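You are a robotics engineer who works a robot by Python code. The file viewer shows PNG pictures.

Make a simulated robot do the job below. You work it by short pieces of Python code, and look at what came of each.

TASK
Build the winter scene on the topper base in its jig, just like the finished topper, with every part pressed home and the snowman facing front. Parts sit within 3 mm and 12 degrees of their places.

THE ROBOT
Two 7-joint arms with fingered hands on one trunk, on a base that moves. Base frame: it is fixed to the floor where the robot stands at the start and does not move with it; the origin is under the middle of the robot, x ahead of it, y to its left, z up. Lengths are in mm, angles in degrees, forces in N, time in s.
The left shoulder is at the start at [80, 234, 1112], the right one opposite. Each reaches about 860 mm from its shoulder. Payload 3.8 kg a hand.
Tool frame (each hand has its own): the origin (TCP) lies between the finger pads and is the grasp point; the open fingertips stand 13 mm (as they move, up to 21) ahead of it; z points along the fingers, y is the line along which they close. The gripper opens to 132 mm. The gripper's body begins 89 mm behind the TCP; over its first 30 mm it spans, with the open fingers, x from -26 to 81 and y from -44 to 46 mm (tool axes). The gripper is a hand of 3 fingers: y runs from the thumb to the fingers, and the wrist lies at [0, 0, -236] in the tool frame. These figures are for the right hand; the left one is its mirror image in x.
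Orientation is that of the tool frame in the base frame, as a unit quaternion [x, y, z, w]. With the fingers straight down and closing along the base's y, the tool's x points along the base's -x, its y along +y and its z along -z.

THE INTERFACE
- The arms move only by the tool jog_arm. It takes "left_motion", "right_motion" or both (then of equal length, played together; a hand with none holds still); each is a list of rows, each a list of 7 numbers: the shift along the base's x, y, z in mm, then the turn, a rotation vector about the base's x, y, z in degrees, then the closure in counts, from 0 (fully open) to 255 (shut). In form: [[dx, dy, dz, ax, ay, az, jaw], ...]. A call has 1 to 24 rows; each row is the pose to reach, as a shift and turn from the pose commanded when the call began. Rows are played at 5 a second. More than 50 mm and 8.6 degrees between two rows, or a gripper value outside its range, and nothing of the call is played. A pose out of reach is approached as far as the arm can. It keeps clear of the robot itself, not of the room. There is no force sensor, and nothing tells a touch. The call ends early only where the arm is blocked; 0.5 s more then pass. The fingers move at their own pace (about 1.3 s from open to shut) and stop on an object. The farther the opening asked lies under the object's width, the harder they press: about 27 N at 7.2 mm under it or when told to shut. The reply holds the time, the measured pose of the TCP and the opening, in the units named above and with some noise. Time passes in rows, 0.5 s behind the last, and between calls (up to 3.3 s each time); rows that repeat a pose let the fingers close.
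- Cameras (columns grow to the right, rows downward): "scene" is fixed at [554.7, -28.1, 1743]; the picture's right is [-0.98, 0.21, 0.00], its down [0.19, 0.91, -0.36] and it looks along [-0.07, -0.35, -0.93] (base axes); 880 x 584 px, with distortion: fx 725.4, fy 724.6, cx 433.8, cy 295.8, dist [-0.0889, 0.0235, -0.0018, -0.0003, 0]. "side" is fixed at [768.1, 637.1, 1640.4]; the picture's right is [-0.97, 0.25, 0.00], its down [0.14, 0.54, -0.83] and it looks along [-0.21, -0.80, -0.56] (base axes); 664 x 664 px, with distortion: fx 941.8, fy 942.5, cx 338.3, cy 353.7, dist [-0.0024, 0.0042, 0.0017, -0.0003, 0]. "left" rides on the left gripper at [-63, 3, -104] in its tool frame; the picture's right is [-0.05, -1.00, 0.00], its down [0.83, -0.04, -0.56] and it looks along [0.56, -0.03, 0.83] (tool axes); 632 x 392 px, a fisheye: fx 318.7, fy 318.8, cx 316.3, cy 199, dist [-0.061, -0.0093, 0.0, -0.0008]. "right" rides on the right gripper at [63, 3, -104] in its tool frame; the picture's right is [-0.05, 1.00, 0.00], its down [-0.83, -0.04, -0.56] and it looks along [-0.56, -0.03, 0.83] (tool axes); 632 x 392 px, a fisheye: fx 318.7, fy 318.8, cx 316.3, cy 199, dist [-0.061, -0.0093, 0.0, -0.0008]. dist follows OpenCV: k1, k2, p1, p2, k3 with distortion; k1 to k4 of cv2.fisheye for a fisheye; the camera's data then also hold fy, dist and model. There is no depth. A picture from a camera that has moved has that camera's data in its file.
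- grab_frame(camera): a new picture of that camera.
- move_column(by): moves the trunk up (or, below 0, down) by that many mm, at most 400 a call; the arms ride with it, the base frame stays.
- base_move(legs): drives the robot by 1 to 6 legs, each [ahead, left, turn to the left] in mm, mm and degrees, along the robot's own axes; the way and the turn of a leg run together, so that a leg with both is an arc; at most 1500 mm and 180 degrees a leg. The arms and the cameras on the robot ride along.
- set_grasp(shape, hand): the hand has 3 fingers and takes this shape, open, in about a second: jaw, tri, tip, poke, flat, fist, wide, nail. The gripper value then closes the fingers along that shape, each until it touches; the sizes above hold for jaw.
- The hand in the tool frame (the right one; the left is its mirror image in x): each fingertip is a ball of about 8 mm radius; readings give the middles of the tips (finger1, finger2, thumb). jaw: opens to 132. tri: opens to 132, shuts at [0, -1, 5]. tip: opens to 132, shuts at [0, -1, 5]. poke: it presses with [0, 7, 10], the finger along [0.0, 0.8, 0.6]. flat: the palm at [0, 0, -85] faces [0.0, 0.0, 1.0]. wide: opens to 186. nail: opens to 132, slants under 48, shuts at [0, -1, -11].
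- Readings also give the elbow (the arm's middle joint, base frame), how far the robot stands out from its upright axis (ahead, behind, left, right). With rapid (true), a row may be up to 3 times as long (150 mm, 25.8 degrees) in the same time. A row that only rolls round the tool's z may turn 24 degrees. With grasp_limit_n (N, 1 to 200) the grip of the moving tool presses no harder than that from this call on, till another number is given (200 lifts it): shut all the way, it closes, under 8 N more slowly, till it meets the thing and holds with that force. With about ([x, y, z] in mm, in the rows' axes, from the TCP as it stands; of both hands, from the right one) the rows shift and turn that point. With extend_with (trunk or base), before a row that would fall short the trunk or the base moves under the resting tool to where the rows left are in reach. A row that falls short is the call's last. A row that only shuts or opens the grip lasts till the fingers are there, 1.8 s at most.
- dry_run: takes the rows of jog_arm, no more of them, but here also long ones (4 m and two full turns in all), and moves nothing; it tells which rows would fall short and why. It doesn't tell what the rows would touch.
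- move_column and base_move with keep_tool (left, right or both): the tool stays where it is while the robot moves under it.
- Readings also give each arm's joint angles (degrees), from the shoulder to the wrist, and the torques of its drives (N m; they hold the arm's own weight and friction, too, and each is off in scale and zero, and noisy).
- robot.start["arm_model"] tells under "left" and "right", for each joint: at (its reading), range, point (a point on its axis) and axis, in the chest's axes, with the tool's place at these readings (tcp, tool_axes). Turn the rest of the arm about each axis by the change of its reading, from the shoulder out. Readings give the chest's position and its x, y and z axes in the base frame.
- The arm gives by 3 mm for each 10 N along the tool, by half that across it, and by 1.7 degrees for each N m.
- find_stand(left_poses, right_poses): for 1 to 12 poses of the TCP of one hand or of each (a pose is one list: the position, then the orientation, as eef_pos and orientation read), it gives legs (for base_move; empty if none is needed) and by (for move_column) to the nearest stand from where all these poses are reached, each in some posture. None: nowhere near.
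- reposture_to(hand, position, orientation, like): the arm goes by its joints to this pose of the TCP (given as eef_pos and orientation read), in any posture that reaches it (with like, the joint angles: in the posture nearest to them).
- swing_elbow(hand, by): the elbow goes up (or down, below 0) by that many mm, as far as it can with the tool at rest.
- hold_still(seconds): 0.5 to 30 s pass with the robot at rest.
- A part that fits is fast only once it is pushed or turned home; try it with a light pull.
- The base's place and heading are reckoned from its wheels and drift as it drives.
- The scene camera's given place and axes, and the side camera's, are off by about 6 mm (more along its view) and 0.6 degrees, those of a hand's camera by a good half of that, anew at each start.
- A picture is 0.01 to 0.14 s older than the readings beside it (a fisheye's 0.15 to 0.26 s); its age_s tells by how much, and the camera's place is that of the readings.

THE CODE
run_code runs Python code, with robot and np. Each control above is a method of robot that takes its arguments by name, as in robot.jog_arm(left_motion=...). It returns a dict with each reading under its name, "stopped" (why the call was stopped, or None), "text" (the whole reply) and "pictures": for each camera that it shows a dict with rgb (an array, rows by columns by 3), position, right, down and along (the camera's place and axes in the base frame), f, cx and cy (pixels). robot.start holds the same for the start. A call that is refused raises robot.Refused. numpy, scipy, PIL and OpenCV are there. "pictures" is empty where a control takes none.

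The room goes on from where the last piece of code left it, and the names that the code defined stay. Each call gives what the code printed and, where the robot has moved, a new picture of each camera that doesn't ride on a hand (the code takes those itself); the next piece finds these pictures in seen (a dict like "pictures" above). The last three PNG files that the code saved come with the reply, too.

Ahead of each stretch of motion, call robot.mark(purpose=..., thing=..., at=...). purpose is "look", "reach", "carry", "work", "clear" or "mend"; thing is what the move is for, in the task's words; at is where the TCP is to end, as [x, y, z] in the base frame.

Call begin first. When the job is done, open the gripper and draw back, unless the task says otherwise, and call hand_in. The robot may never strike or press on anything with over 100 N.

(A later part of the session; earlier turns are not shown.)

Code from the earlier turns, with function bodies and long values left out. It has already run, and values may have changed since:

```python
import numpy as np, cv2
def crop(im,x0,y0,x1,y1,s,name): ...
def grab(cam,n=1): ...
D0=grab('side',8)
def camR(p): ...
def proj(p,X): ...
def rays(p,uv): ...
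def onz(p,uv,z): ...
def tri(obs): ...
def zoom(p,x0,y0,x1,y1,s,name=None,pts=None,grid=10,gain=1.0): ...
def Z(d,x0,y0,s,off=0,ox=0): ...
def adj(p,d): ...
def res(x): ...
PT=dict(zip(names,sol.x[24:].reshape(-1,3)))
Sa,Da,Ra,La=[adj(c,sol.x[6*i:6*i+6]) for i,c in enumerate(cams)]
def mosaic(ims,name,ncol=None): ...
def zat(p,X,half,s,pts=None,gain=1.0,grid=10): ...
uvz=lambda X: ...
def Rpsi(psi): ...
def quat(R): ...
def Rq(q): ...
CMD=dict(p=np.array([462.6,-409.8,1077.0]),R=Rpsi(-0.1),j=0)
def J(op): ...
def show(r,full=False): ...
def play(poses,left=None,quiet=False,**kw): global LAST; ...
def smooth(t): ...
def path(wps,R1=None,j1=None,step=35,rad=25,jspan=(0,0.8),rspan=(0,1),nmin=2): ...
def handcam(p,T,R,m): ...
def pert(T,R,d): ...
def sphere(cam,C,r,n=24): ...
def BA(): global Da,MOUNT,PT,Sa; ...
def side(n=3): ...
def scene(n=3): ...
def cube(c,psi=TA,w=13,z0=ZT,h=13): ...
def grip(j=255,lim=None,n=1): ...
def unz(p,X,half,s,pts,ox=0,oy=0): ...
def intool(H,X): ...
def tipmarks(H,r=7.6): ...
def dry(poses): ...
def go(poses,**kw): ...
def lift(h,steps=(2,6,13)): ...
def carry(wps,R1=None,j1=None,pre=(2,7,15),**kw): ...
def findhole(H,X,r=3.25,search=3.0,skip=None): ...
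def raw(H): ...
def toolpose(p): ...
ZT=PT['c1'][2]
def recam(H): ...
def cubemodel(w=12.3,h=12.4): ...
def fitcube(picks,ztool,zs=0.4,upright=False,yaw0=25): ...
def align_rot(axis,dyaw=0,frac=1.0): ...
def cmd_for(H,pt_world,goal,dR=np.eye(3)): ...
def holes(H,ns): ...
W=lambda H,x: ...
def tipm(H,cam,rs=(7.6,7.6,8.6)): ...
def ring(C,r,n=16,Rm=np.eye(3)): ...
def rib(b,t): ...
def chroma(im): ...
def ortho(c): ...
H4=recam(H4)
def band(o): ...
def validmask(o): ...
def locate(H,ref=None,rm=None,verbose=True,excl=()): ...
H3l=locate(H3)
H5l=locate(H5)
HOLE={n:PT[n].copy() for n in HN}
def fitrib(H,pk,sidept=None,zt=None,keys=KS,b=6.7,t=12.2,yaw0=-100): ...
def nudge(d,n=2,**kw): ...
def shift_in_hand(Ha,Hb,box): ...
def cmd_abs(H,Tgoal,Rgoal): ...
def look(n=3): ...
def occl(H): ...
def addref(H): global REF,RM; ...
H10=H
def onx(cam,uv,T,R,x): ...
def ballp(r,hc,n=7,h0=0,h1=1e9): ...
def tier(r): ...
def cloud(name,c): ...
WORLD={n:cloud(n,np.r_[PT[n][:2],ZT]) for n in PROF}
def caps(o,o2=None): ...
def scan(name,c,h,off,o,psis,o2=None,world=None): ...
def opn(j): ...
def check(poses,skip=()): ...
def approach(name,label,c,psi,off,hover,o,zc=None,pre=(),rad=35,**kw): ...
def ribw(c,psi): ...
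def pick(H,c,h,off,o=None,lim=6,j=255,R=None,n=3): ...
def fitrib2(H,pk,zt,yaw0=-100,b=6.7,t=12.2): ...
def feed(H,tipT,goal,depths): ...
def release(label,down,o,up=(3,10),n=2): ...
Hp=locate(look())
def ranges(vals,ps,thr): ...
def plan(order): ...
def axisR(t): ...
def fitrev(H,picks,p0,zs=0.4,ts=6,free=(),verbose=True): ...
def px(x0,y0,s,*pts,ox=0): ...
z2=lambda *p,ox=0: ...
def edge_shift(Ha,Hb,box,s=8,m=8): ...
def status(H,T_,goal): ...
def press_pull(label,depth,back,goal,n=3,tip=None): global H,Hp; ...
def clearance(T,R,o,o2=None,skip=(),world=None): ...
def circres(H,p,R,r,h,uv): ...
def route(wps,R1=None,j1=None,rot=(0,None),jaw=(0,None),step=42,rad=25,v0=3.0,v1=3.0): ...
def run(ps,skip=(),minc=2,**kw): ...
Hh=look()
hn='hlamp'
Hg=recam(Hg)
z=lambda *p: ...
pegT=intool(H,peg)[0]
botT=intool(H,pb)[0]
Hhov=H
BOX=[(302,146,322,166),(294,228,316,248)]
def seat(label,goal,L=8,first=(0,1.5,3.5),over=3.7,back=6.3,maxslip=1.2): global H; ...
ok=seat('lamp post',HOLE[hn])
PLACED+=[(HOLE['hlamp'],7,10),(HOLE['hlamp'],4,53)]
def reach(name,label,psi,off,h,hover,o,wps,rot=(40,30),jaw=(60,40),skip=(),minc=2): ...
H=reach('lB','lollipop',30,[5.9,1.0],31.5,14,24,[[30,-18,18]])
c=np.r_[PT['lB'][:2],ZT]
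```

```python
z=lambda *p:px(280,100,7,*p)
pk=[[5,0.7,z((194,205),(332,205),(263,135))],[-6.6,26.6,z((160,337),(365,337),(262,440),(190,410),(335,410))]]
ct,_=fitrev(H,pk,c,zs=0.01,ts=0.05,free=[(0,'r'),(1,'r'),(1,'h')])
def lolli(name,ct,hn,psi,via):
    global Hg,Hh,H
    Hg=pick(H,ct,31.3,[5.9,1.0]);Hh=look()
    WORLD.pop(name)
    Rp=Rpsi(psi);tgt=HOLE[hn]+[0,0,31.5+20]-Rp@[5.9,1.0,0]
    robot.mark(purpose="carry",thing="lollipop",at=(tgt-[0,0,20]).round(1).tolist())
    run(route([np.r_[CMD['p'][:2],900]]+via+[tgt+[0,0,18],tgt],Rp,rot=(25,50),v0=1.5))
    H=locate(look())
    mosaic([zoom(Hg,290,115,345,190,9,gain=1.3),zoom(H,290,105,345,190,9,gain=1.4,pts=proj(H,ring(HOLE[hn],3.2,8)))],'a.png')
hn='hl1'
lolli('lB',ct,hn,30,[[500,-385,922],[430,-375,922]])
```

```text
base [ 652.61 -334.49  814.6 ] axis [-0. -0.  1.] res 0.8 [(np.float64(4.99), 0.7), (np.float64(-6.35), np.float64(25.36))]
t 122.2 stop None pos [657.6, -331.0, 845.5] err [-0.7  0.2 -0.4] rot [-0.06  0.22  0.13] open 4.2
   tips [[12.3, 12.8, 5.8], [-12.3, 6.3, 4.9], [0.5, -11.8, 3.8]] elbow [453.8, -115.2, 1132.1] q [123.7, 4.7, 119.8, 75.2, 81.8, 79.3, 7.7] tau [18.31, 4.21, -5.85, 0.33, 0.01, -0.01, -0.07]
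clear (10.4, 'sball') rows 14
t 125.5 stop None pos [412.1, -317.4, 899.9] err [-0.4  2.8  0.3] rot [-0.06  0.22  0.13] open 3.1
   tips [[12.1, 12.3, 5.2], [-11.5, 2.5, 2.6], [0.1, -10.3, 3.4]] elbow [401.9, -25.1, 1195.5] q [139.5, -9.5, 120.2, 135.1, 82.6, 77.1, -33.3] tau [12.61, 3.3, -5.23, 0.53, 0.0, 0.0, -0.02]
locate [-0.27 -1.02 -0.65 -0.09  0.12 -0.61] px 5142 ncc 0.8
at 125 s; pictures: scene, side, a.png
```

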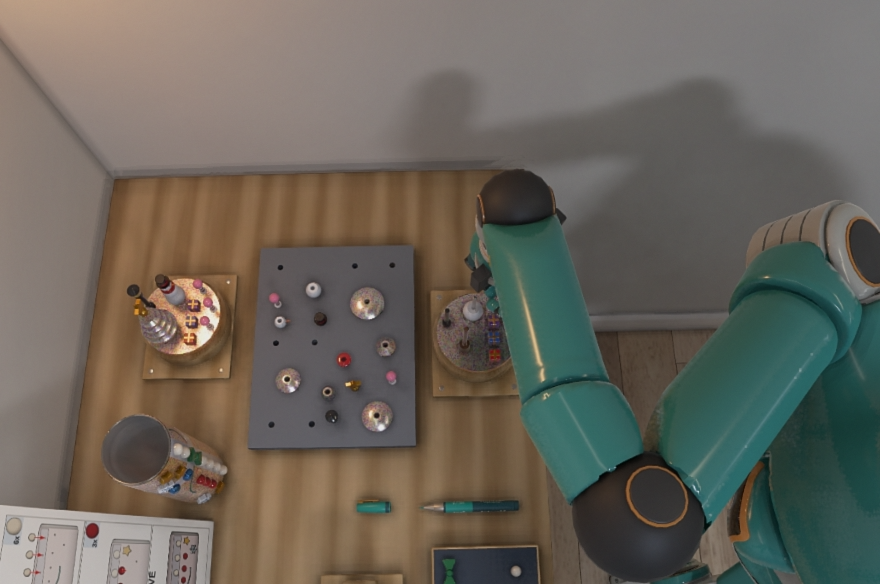

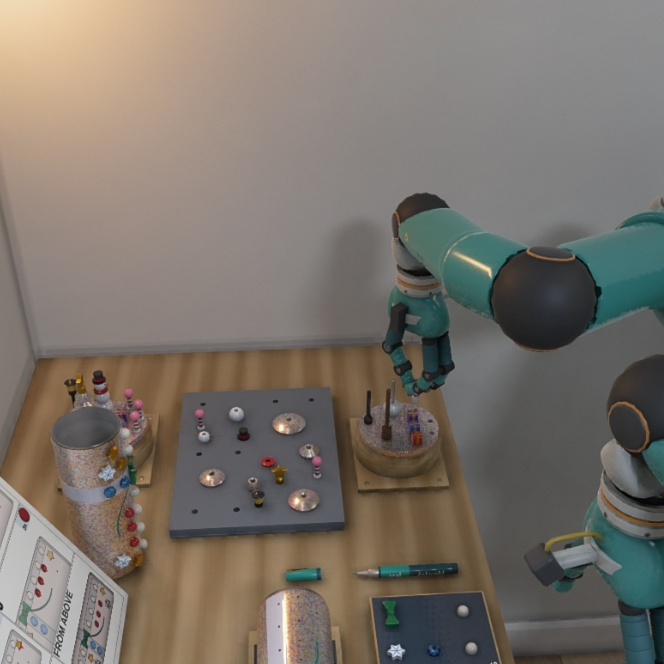

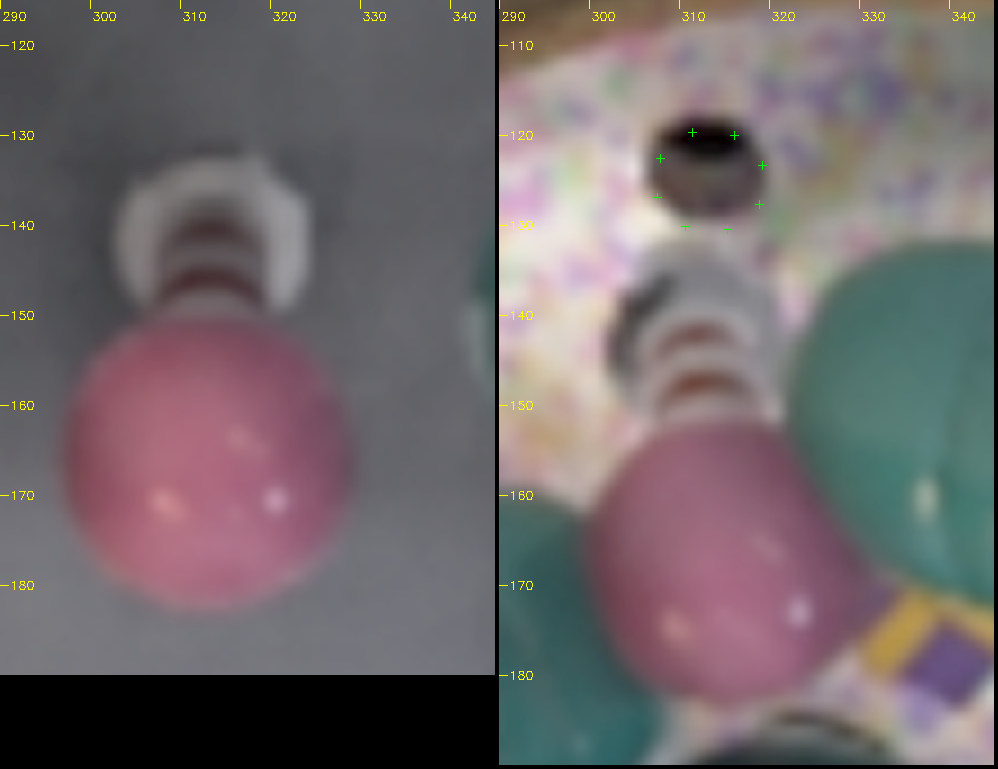

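```python
z=lambda *p,ox=0:px(290,115,9,*p,ox=ox)
pk=[[-6.4,25.8,z((63,465),(355,465),(209,612),(209,318))],[5,0.7,z((115,245),(310,245),(212,158))],[2.6,6,z((211,228))],[2.6,12,z((211,276))]]
fitrev(Hg,pk,ct,zs=0.01,ts=0.05,free=[(0,'r'),(0,'h'),(1,'r'),(2,'h'),(3,'h')]);print(Hg['T'][2]-ZT)
z=lambda *p:px(290,105,9,*p,ox=499)
C,_=fitrev(H,[[3.2,0,z((645,170),(768,170),(706,115),(706,220))]],HOLE[hn],zs=0.01,ts=0.05,free=[(0,'r')]);print(C-HOLE[hn])
print([ (findhole(c_,HOLE[hn],r=3.3,search=1.5)[0]-HOLE[hn]).round(2) for c_ in (H,H3l,H4,H5l,H10)])
```

```text
base [ 653.94 -333.26  814.6 ] axis [-0.  0.  1.] res 1.0 [(np.float64(-6.47), np.float64(25.23)), (np.float64(5.01), 0.7), (2.6, np.float64(4.52)), (2.6, np.float64(10.52))]
31.366259282714054
base [ 406.23 -322.8   848.07] axis [0. 0. 1.] res 0.9 [(np.float64(3.42), 0)]
[-6.32773672e-01 -5.18645438e-01  2.13163958e-07]
[array([-0.7, -0.6,  0. ]), array([ 0. , -0.4,  0. ]), array([ 0. , -0.7,  0. ]), array([ 0. , -0.5,  0. ]), array([-0.2, -0.1,  0. ])]
at 125 s; pictures: none, as the robot has not moved
```

```python
pk=[[-6.47,25.3,z((585,545),(730,706),(700,418),(640,440),(850,638),(790,688))],[5,0.7,z((607,345),(625,296))],[2.6,4.55,z((702,336))],[2.6,10.55,z((706,382))]]
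def stripe_fix(pk): return pk
# stripes: use their middle point on the near side as a 2-d point
_cr2=circres
def circres(H,p,R,r,h,uv):
    if r==2.6:
        c_=p+R[:,2]*h;d=H['position']-c_;d-=R[:,2]*(d@R[:,2]);return (proj(H,c_+r*d/np.linalg.norm(d))-np.atleast_2d(uv)).ravel()
    return _cr2(H,p,R,r,h,uv)
pb,Rb=fitrev(H,pk,np.r_[HOLE[hn][:2],H['T'][2]-31.3])
goal=C.copy()
peg=pb-8*Rb[:,2];pegT=intool(H,peg)[0];botT=intool(H,pb)[0];Hhov=H;print(peg-goal)
BOX=[(303,138,322,156),(298,150,330,186)]
pc,Rn=cmd_for(H,peg,goal+[0,0,2.5],align_rot(Rb[:,2]))
ps=path([pc],Rn,step=6,nmin=4);print(check(ps));go(ps)
H=locate(look());status(H,pegT,goal)
zoom(H,290,110,345,190,10,'a.png',gain=1.5,pts=proj(H,np.vstack([ring(goal,3.4,8),W(H,pegT)])));
```

```text
base [ 409.24 -321.28  866.92] axis [-0.055  0.041  0.998] res 1.3 
[ 3.44744409  1.19241979 10.87149141]
(14.5, 'sball')
t 126.6 stop None pos [410.9, -322.4, 890.9] err [-0.3  0.6 -0.2] rot [ 0.1  -0.23  0.15] open 3.1
   tips [[12.1, 12.3, 5.2], [-11.5, 2.5, 2.6], [0.1, -10.3, 3.4]] elbow [412.0, -42.3, 1192.6] q [137.8, -6.8, 120.6, 132.3, 80.5, 78.5, -32.8] tau [13.25, 2.86, -5.16, -0.03, 0.01, 0.07, -0.07]
locate [-0.27 -0.26 -0.16 -0.06  0.03 -0.67] px 4757 ncc 0.78
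tip-goal [ 0.55 -1.14  3.72] [(0.0, 0.0, 0.88), (0.0, -0.125, 0.85)]
at 127 s; pictures: scene, side, a.png
```

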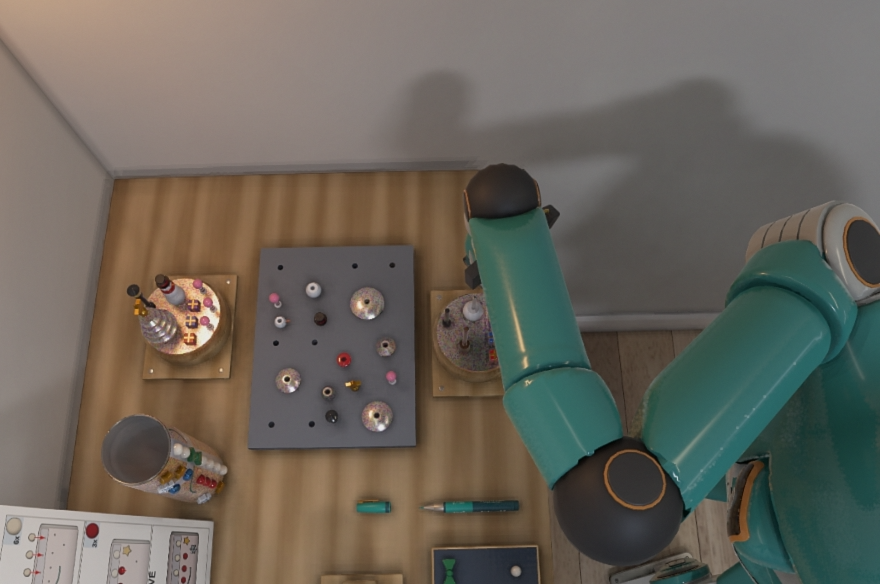

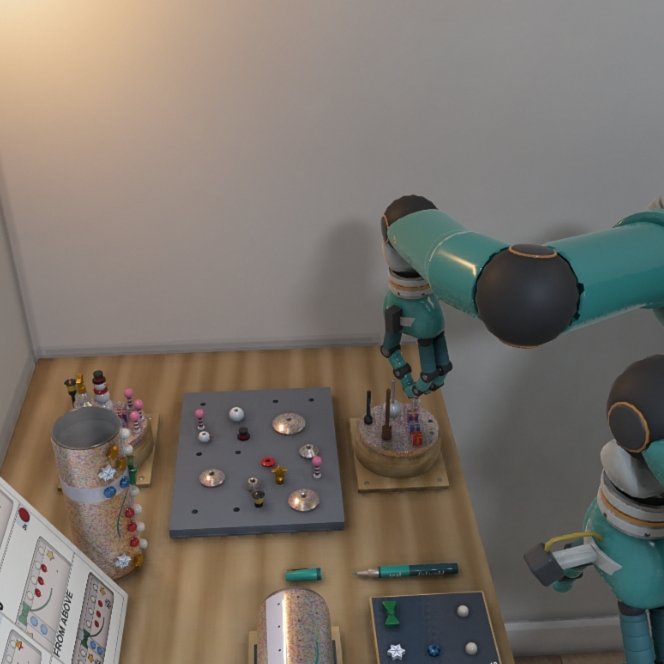

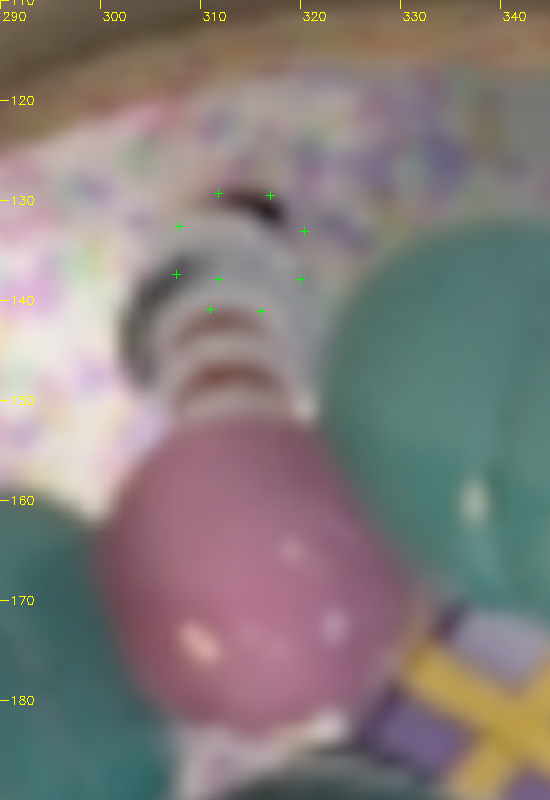

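```python
feed(H,pegT,goal,(0.5,2.5))
H=locate(look());status(H,pegT,goal)
ok=seat('lollipop',goal,first=(0,1.5,3))
def lshow(cs): mosaic([zoom(c_,290,115,345,190,6,gain=1.5,pts=proj(c_,np.vstack([ring(goal+[0,0,.7],5,8),sphere(c_,goal+[0,0,25.3],6.47,8)]))) for c_ in cs],'a.png')
lshow((Hp,H) if ok else (H,))
```

```text
t 127.2 stop None pos [410.3, -321.6, 889.0] err [-0.3  0.3  0.4] rot [ 0.1  -0.23  0.15] open 3.1
   tips [[12.1, 12.3, 5.2], [-11.5, 2.5, 2.6], [0.1, -10.3, 3.4]] elbow [410.4, -37.3, 1195.4] q [137.5, -7.0, 120.9, 132.5, 81.1, 78.3, -33.0] tau [13.2, 3.52, -5.27, 0.79, 0.04, -0.02, -0.1]
locate [ 0.67  0.1   0.21 -0.03  0.01 -0.68] px 5603 ncc 0.79
tip-goal [-0.39  0.72  2.22] [(0.0, 0.0, 0.87), (0.0, -0.125, 0.84)]
t 128.4 stop None pos [411.4, -322.2, 884.5] err [0.4 0.4 1.7] rot [-0.13 -0.28 -0.1 ] open 3.0
   tips [[12.3, 11.3, 4.7], [-11.5, 2.5, 2.6], [0.1, -10.3, 3.4]] elbow [414.6, -39.5, 1188.4] q [136.9, -6.8, 121.2, 132.3, 81.9, 78.1, -33.1] tau [11.59, 3.08, -4.38, 0.84, 0.1, -0.18, -0.08]
locate [-0.04 -0.16  0.4  -0.02 -0.09 -0.54] px 5493 ncc 0.8
tip-goal [ 0.71 -0.86 -2.59] [(0.0, 1.125, 0.79), (0.0, 1.125, 0.77)]
gap 5.409425422828008 slip 1.125
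t 129.7 stop None pos [410.9, -322.2, 873.8] err [-0.1  0.4  0.1] rot [-0.16 -0.17 -0.09] open 0.1
   tips [[12.4, 4.5, 4.6], [-12.3, 4.1, 3.7], [0.0, -6.1, 2.2]] elbow [414.4, -41.9, 1184.1] q [135.7, -7.0, 122.4, 132.3, 83.8, 77.5, -33.6] tau [13.39, 2.35, -5.04, 1.01, 0.01, -0.03, -0.13]
locate [ 0.65 -0.56 -0.59 -0.01  0.   -0.77] px 7187 ncc 0.83
tip-goal [ 0.93 -0.63 -6.34] [(-1.0, -8.0, 0.3), (-1.0, -8.0, 0.22)]
t 130.6 stop None pos [411.1, -321.9, 880.6] err [0.1 0.7 0.6] rot [-0.16 -0.17 -0.09] open 0.1
   tips [[12.4, 4.5, 4.6], [-12.1, 2.9, 4.8], [0.0, -6.1, 2.2]] elbow [416.1, -42.6, 1184.1] q [136.3, -7.0, 121.6, 132.3, 82.7, 78.0, -33.3] tau [13.41, 2.36, -5.25, 0.94, -0.05, 0.0, -0.11]
locate [ 0.39 -0.65 -1.98 -0.01  0.05 -0.63] px 6125 ncc 0.81
tip-goal [ 0.63 -1.01 -1.04] [(2.75, 0.875, 0.3), (-1.0, -8.0, 0.24)]
at 131 s; pictures: scene, side, a.png
```

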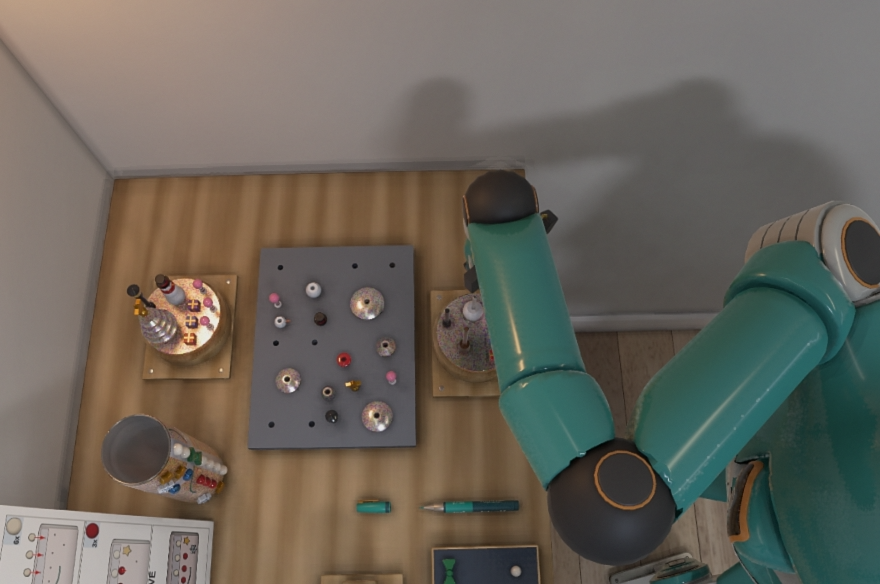

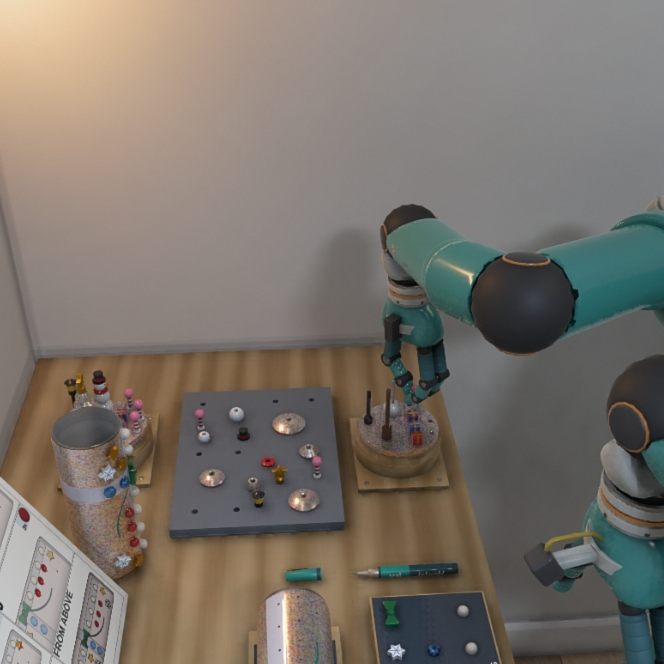

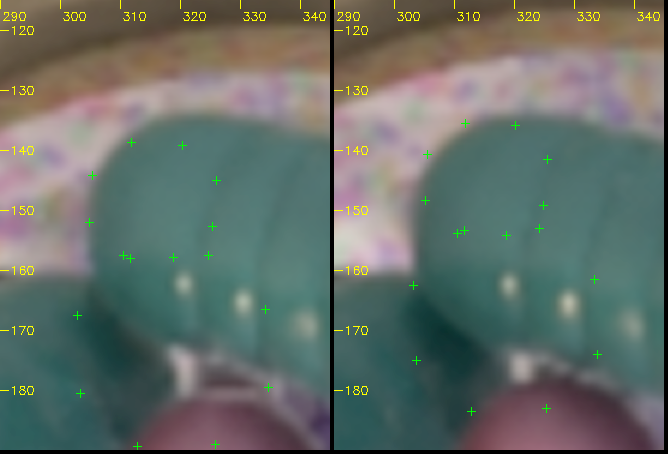

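```python
D=side(6);S=scene(6)
mosaic([zoom(H,260,110,380,250,5,gain=1.6,pts=proj(H,ring(goal,3.4,8))),zat(D,goal+[0,0,25],28,12,gain=1.5,pts=[goal])],'a.png')
mosaic([zoom(Hp,260,110,380,250,4,gain=1.6),zat(S,goal+[0,0,25],28,10,gain=1.5,pts=[goal])],'b.png')
```

```text
at 131 s; pictures: a.png, b.png
```

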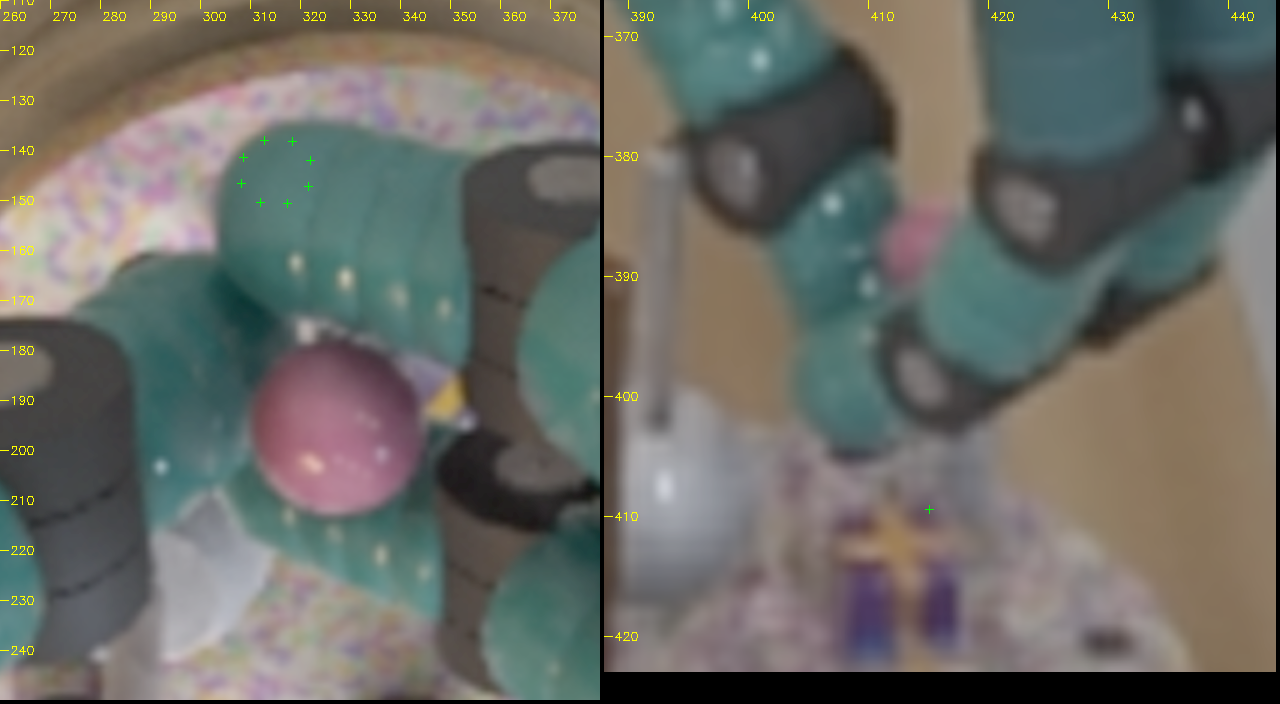

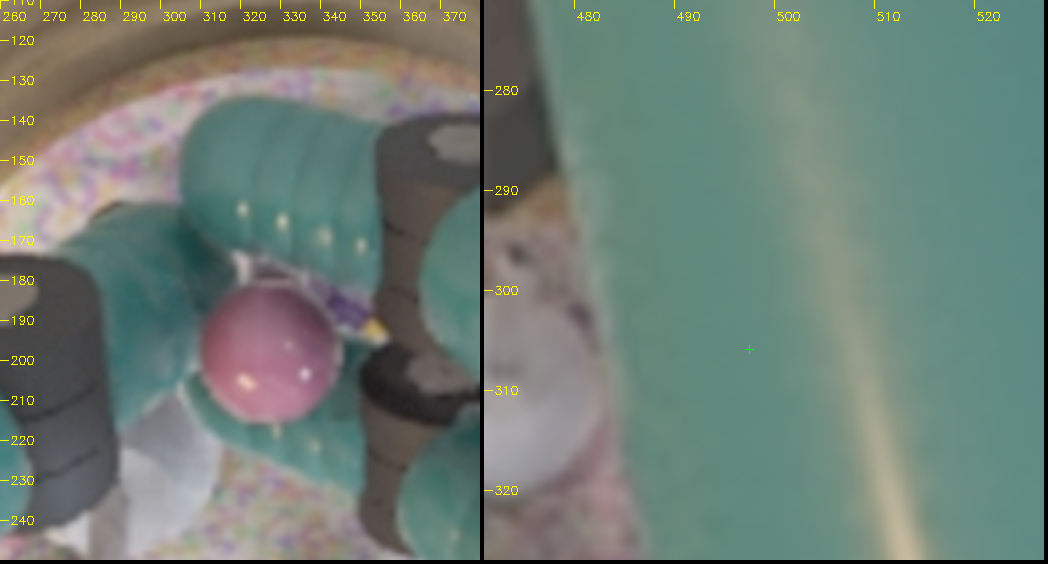

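```python
D=side(16);H=locate(look(6))
ballH=px(260,110,5,(336,428))[0]
zz=lambda *p:px(260,110,5,*p)
r=rays(H,zz((250,428),(423,425),(336,514),(336,340)));cdir=r.mean(0);cdir/=np.linalg.norm(cdir);a=np.arccos(r@cdir).mean()
B=H['position']+cdir*6.47/np.sin(a);print('by size',B,intool(H,B))
print(tri([(H,ballH),(Da,np.array([414.9,388.0]))]))
print(goal,H['T'],H['Tr'])
Dref=Da|{'rgb':D0['rgb']}
mosaic([zoom(D,400,378,430,418,18,gain=1.7),zoom(D,400,378,430,418,18,gain=1.7,pts=proj(Da,[B,B-[0,0,24.6],B-[0,0,33.3],goal]))],'a.png')
```

```text
locate [ 0.19 -0.71 -1.71 -0.03  0.07 -0.67] px 6259 ncc 0.81
by size [ 409.94571429 -318.0235514   885.14917237] [[-1.11221668  5.48530013 -6.22789211]]
(array([ 409.25195493, -319.08994292,  887.66512545]), [array([-1.1,  0.8]), array([0.3, 0.1])])
[ 406.23008248 -322.7992975   848.07082533] [ 411.31667159 -323.09715244  878.63064247] [ 411.12899331 -322.38472565  880.34530684]
at 131 s; pictures: a.png
```

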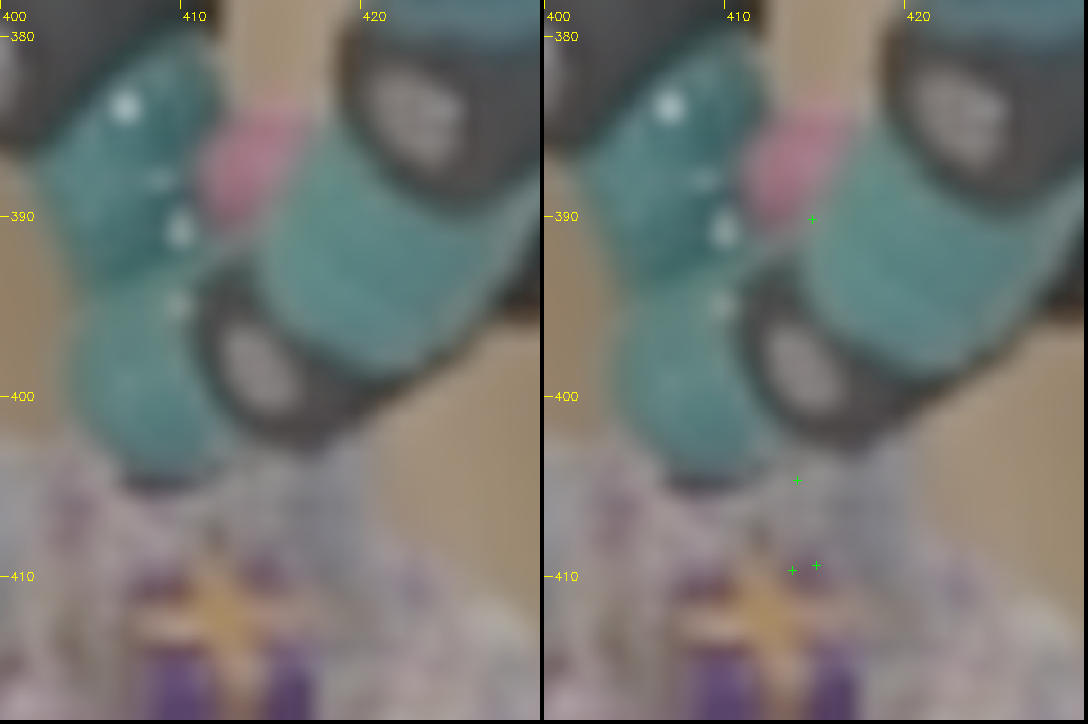

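```python
robot.mark(purpose="mend",thing="lollipop",at=(CMD['p']+[0,0,18]).round(1).tolist())
run(route([CMD['p']+[0,0,18]],step=6,v0=1.5,v1=1.5),minc=-5)
H=locate(look(4));D=side(16)
Bt=np.array([-1.1,5.5,-6.3])
mosaic([zoom(D,400,366,430,406,16,gain=1.5),zoom(H,295,160,360,225,8,gain=1.6)],'a.png')
print(proj(Da,[W(H,Bt),W(H,Bt)-[0,0,24.6],W(H,Bt)-[0,0,33.3]]),H['T'],H['Tr'])
```

```text
clear (9.2, 'purple') rows 4
t 131.8 stop None pos [409.9, -322.4, 898.2] err [-1.1  0.2  0.2] rot [-0.16 -0.17 -0.09] open 0.1
   tips [[12.4, 4.5, 4.6], [-12.1, 2.9, 4.8], [-0.1, -5.4, 3.4]] elbow [408.8, -40.0, 1198.1] q [138.0, -7.0, 119.6, 132.4, 79.8, 79.2, -32.8] tau [13.41, 3.0, -5.47, 0.23, -0.05, 0.08, -0.04]
locate [ 0.62  0.05 -1.92 -0.06  0.11 -0.76] px 4827 ncc 0.79
[[416.15369462 379.79822773]
 [415.29158568 394.50504464]
 [414.99110117 399.63031534]] [ 410.59961981 -322.59777325  896.0683174 ] [ 409.98002169 -322.64692716  897.9920251 ]
at 132 s; pictures: scene, side, a.png
```

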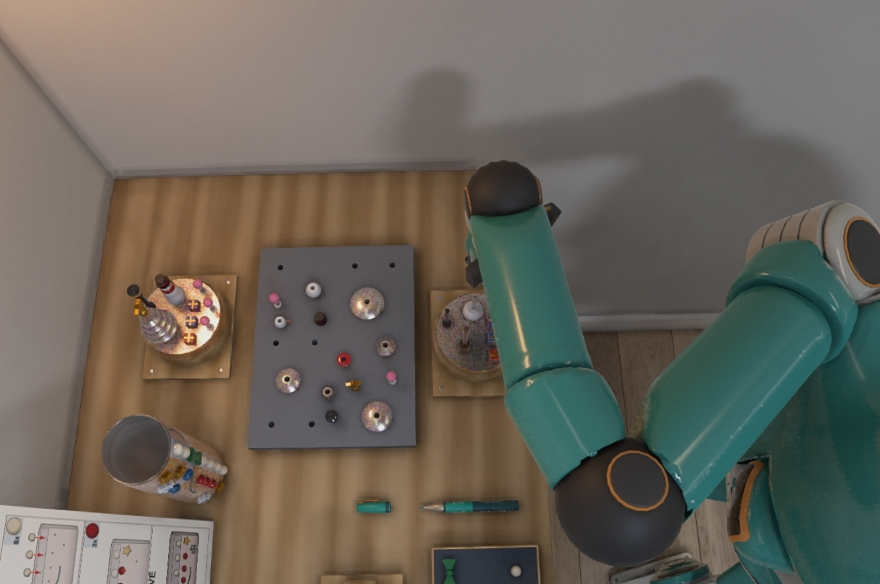

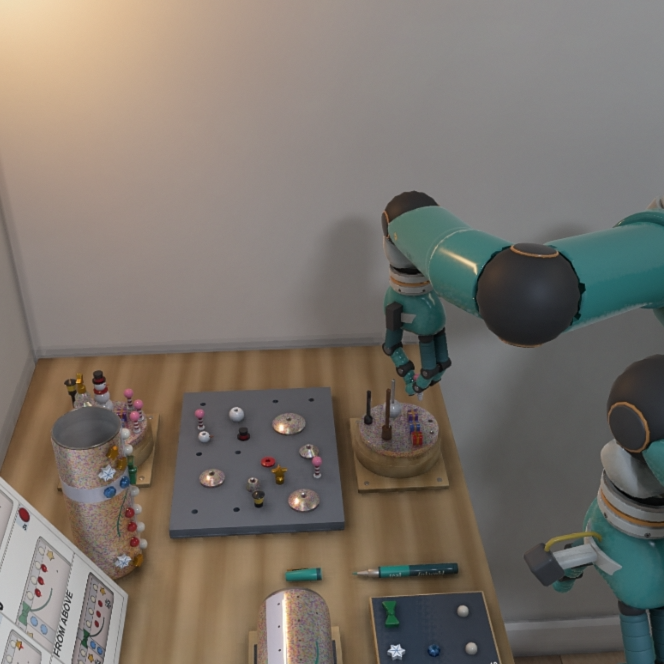

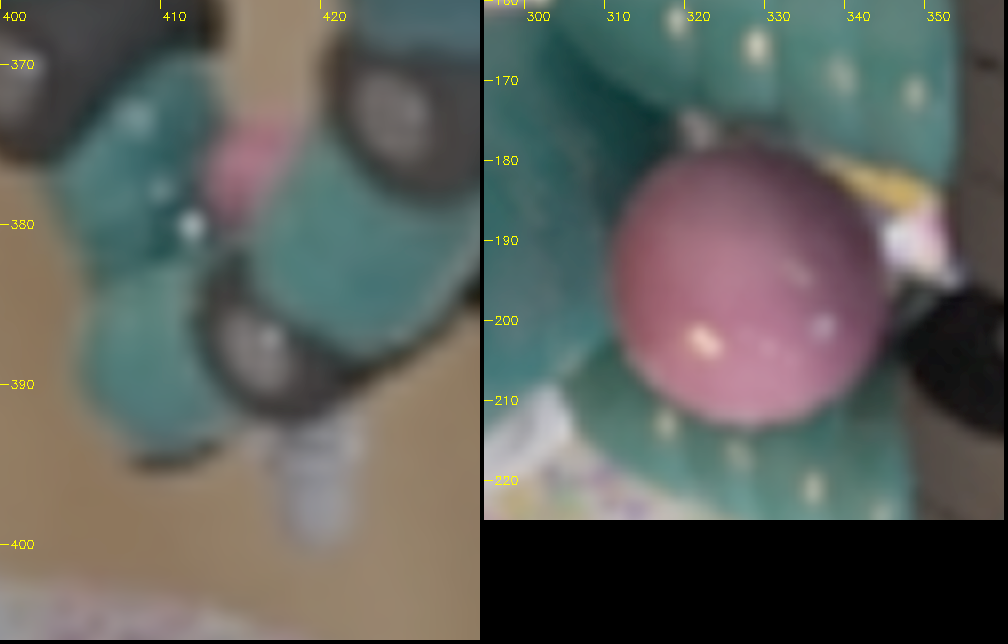

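```python
Hv1=H;Dv1=D
th=findhole(Da|{'rgb':D['rgb']},np.r_[PT['red'][:2],ZT],r=4,search=3)[0];th2=findhole(scene(4),np.r_[PT['red'][:2],ZT],r=4,search=3)[0];print(th,th2)
R=Rpsi(88);T=th+[0,0,26.5+10]-R@[-1,11,0]
robot.mark(purpose="mend",thing="lollipop",at=(T-[0,0,15]).round(1).tolist())
run(route([[425,-375,905],np.r_[T[:2],890],T],R,rot=(40,25),step=25,v0=2,v1=1.5))
H=look(4);D=side(16)
print(proj(Da,[W(H,Bt),W(H,Bt)-[0,0,24.6],W(H,Bt)-[0,0,33.3],th]),H['T'])
mosaic([zoom(D,293,364,327,406,16,gain=1.5),zoom(H,285,110,360,225,6,gain=1.6,pts=proj(H,ring(th,4,8)))],'a.png')
```

```text
[ 530.24699215 -424.00101886  814.60379468] [ 530.44699215 -423.90101886  814.60379468]
clear (12.3, 'sball') rows 13
t 134.8 stop None pos [540.3, -425.9, 851.0] err [-0.9 -0.5 -0.1] rot [0.   0.16 0.46] open 0.1
   tips [[12.4, 4.5, 4.6], [-12.1, 2.9, 4.8], [-0.1, -5.4, 3.4]] elbow [458.4, -152.5, 1176.4] q [129.0, 12.8, 124.0, 98.0, 79.5, 71.8, -77.5] tau [17.0, 1.7, -5.97, 0.54, 0.11, -0.13, -0.08]
[[307.01834231 375.34907694]
 [307.32016925 389.18276874]
 [307.42542727 394.00820374]
 [311.00812202 399.39047258]] [ 540.59475073 -426.50034473  851.41138774]
at 135 s; pictures: scene, side, a.png
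```

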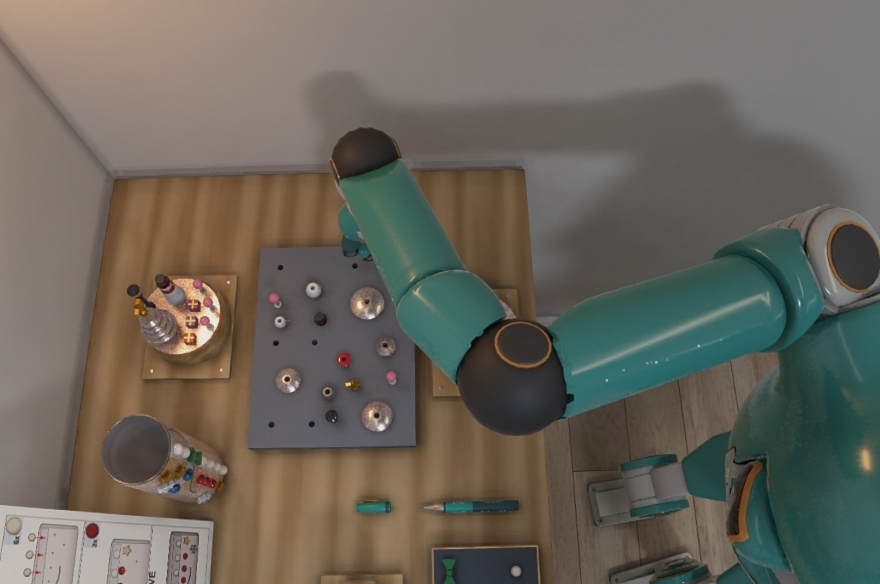

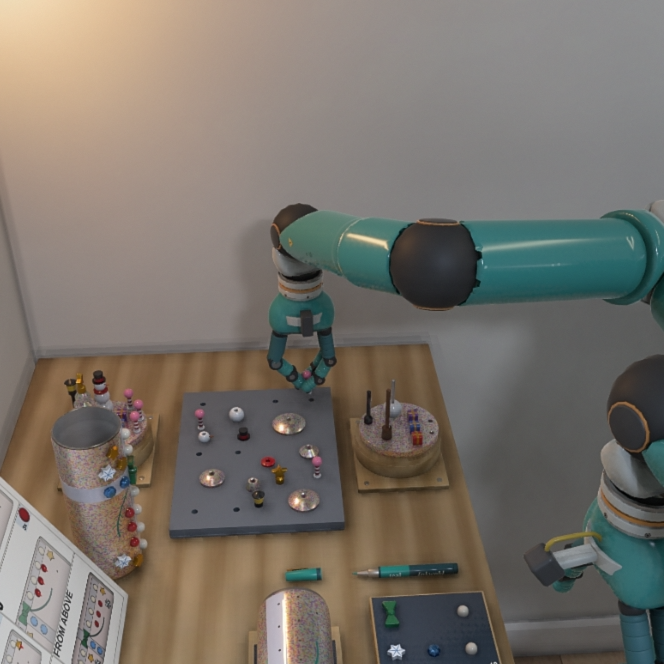

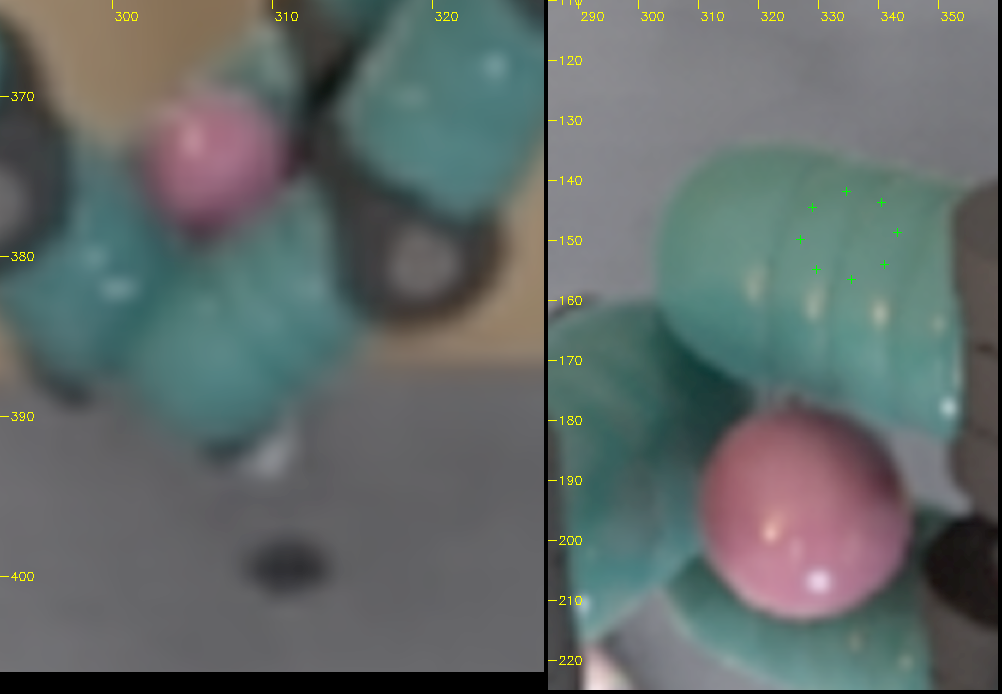

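```python
Hv2=H
p=CMD['p']+[-0.9,5.0,0]
play([(CMD['p']+[-0.5,3,-1],CMD['R'],255),(p-[0,0,4],CMD['R'],255),(p-[0,0,7],CMD['R'],255),(p-[0,0,9.5],CMD['R'],255),(p-[0,0,12],CMD['R'],255)])
H=look(4);D=side(12)
print(edge_shift(Hv2,H,(306,184,348,217)))
mosaic([zoom(D,293,364,327,406,14,gain=1.5,pts=proj(Da,th)),zoom(H,285,140,360,225,6,gain=1.6)],'a.png')
```

```text
t 136.0 stop None pos [540.7, -419.2, 838.9] err [ 0.4  1.2 -0.2] rot [0.   0.16 0.46] open 0.1
   tips [[12.4, 4.5, 4.6], [-12.1, 2.9, 4.8], [-0.1, -5.4, 3.4]] elbow [460.7, -148.4, 1169.7] q [128.3, 11.9, 125.1, 98.9, 80.9, 70.8, -77.9] tau [15.98, 2.4, -6.15, 0.24, 0.12, -0.17, -0.09]
(0.0, 0.125, 0.93)
at 136 s; pictures: scene, side, a.png
```

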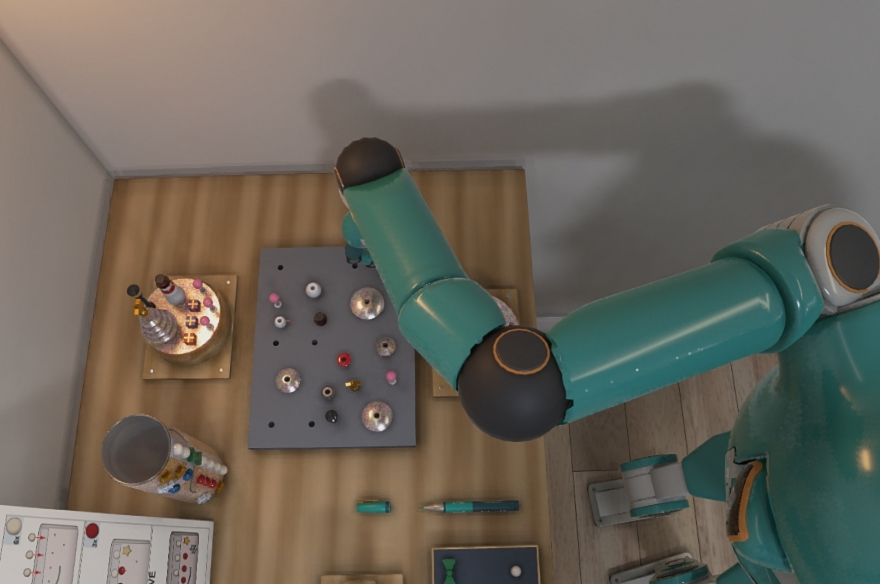

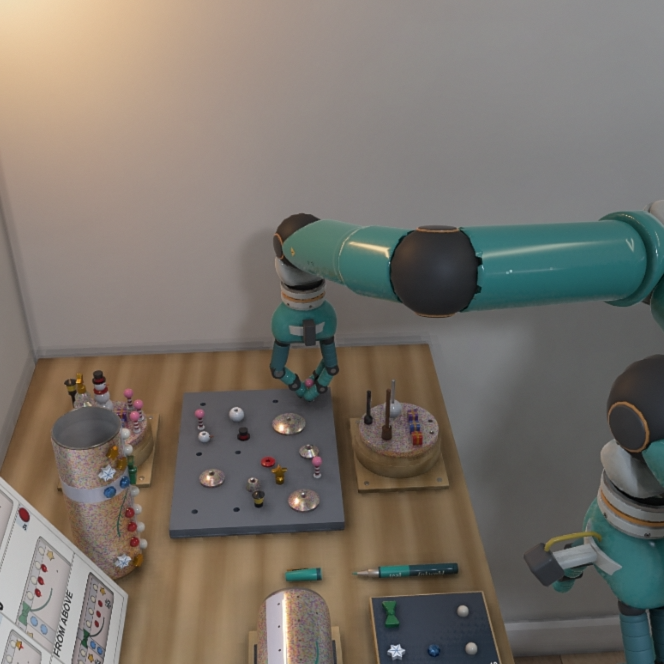

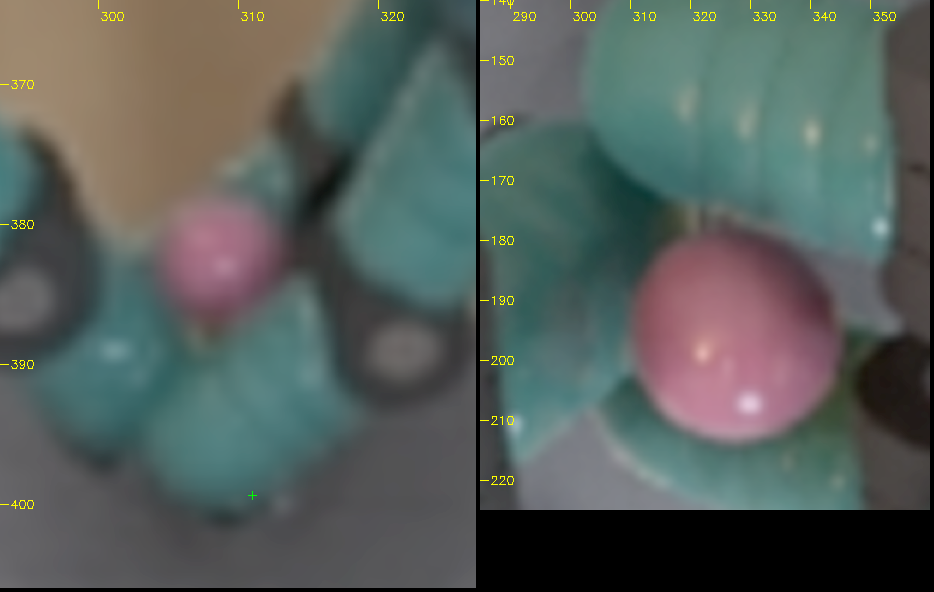

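```python
p=CMD['p'].copy();R=CMD['R']
play([(p+[-1,-0.8,-2],R,255),(p+[-2.8,-2.3,-4],R,255),(p+[-4.2,-3.4,-5.8],R,255),(p+[-4.2,-3.4,-5.8],R,J(26))])
T=th+[0,0,40]-Rpsi(75)@[5.9,1.0,0]
run(route([CMD['p']+[1.5,2,8],T],Rpsi(75),J(24),rot=(4,0),step=8,rad=6))
H=look()
c=th.copy()
mosaic([zoom(H,280,100,350,190,7,gain=1.2,pts=proj(H,np.vstack([ring(c+[0,0,.7],5,8),sphere(H,c+[0,0,25.3],6.45,8)]))),zoom(side(),293,364,327,406,14,gain=1.5)],'a.png')
```

```text
t 137.5 stop None pos [535.9, -423.1, 834.5] err [-0.2  0.7  1.2] rot [-0.08  0.08  0.38] open 25.3
   tips [[11.9, 20.6, 5.3], [-12.0, 20.2, 4.1], [-0.1, -21.5, 4.5]] elbow [460.1, -147.5, 1167.9] q [127.7, 12.3, 125.4, 99.2, 81.5, 70.3, -78.8] tau [16.51, 1.84, -6.15, 0.24, 0.03, -0.04, -0.03]
clear (23.9, 'T1') rows 4
t 138.6 stop None pos [532.8, -417.2, 855.3] err [0.1 1.4 0.7] rot [-0.09 -0.07  0.21] open 23.9
   tips [[11.8, 19.8, 5.0], [-11.9, 19.6, 4.7], [0.2, -21.4, 4.1]] elbow [455.6, -140.5, 1175.0] q [129.6, 10.9, 123.1, 101.1, 80.5, 72.5, -65.7] tau [15.69, 1.97, -6.37, 0.12, -0.01, -0.07, 0.03]
at 139 s; pictures: scene, side, a.png
```

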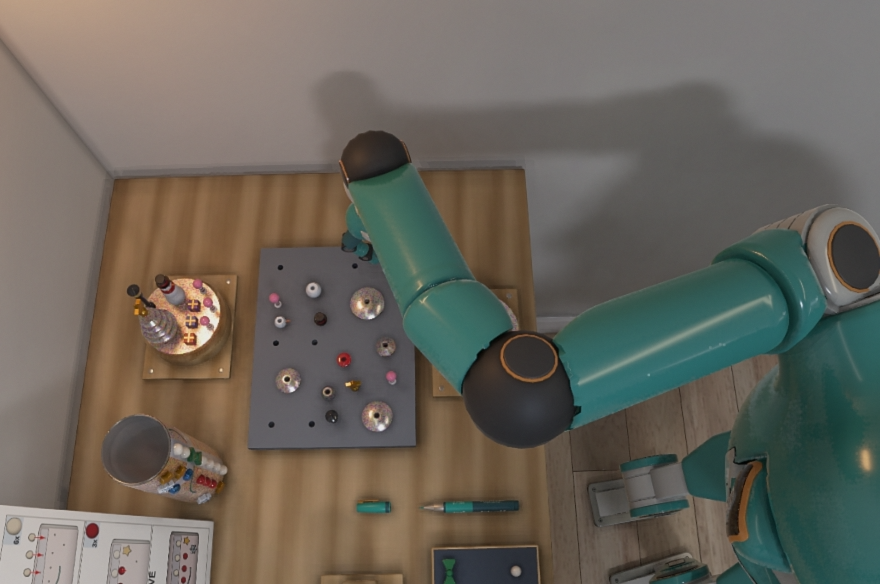

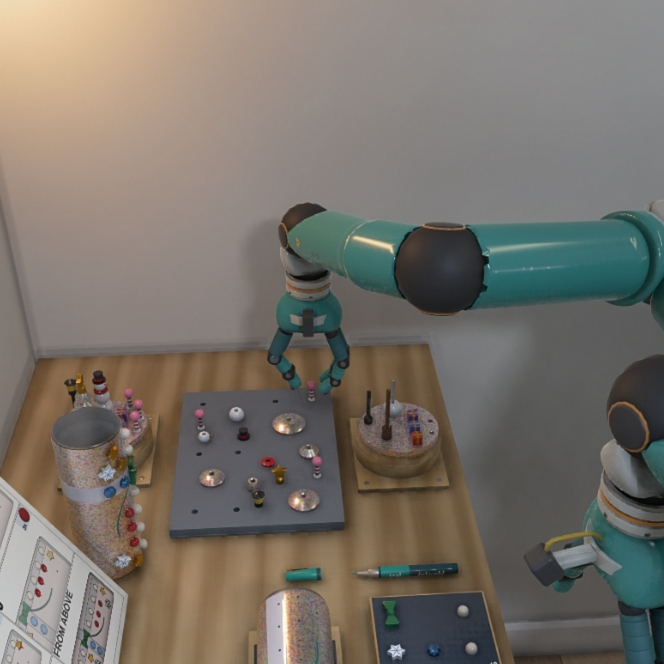

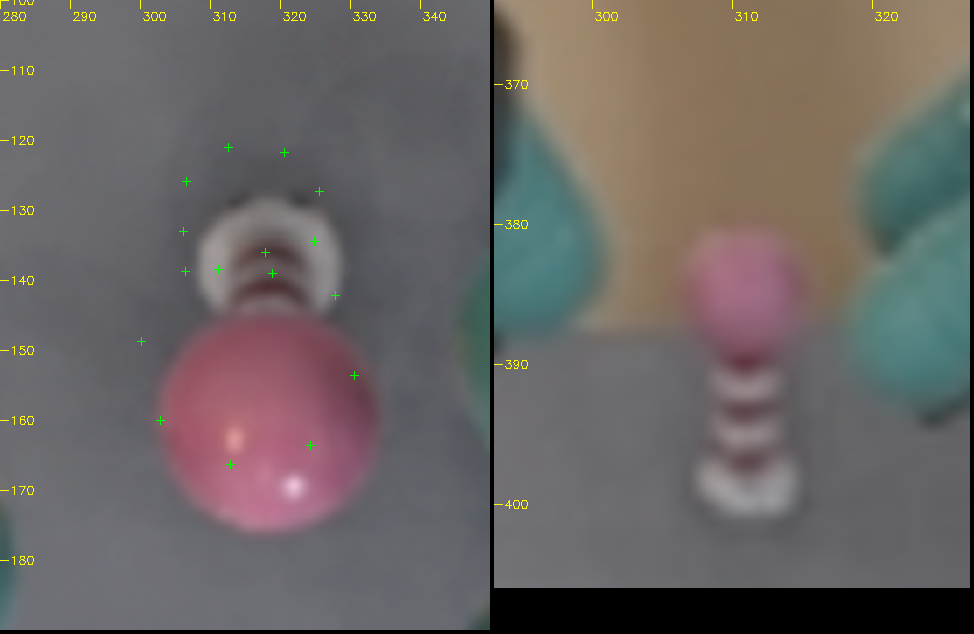

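```python
z=lambda *p:px(280,100,7,*p)
pk=[[5,0.7,z((197,268),(342,268),(269,199))],[-6.45,25.3,z((160,424),(378,424),(269,534),(192,502),(346,502))]]
ct,_=fitrev(H,pk,c,zs=0.01,ts=0.05,free=[(0,'r'),(1,'r'),(1,'h')])
WORLD['lB']=cloud('lB',ct)
def lolli(name,ct,hn,psi,via):
    global Hg,Hh,H
    Hg=pick(H,ct,31.0,[5.9,1.0]);Hh=look()
    WORLD.pop(name)
    Rp=Rpsi(psi);tgt=HOLE[hn]+[0,0,31+21]-Rp@[5.9,1.0,0]
    robot.mark(purpose="carry",thing="lollipop",at=(tgt-[0,0,21]).round(1).tolist())
    run(route([np.r_[CMD['p'][:2],900]]+via+[tgt+[0,0,18],tgt],Rp,rot=(25,50),v0=1.5))
    H=locate(look())
    mosaic([zoom(Hg,290,115,345,190,7,gain=1.3),zoom(H,290,105,345,190,9,gain=1.4,pts=proj(H,ring(HOLE[hn],3.4,8)))],'a.png')
HOLE['hl1']=goal.copy()
lolli('lB',ct,'hl1',30,[[440,-385,920]])
```

```text
base [ 530.29 -419.56  814.6 ] axis [ 0. -0.  1.] res 0.4 [(np.float64(5.12), 0.7), (np.float64(-6.59), np.float64(25.86))]
t 140.8 stop None pos [533.6, -416.4, 846.5] err [ 1.4 -1.1  0.9] rot [-0.09 -0.07  0.3 ] open 2.4
   tips [[12.2, 11.8, 6.4], [-11.4, 6.2, 5.5], [0.2, -10.1, 4.9]] elbow [457.2, -140.7, 1168.5] q [128.8, 10.5, 123.9, 101.2, 81.4, 71.8, -65.9] tau [15.67, 2.31, -6.2, 0.42, 0.05, -0.03, -0.06]
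clear (8.5, 'sball') rows 12
t 143.6 stop None pos [411.0, -319.6, 901.5] err [-0.8  1.1  1.4] rot [0.08 0.14 0.13] open 0.0
   tips [[12.4, 5.8, 4.4], [-12.9, 3.7, 3.7], [0.2, -4.6, 2.7]] elbow [402.1, -25.1, 1201.1] q [141.4, -8.6, 119.7, 135.5, 81.0, 76.8, -33.7] tau [12.83, 2.63, -4.79, 0.2, 0.07, -0.09, -0.09]
locate [ 0.29 -0.37  1.67 -0.07  0.08 -0.79] px 5207 ncc 0.8
at 144 s; pictures: scene, side, a.png
```

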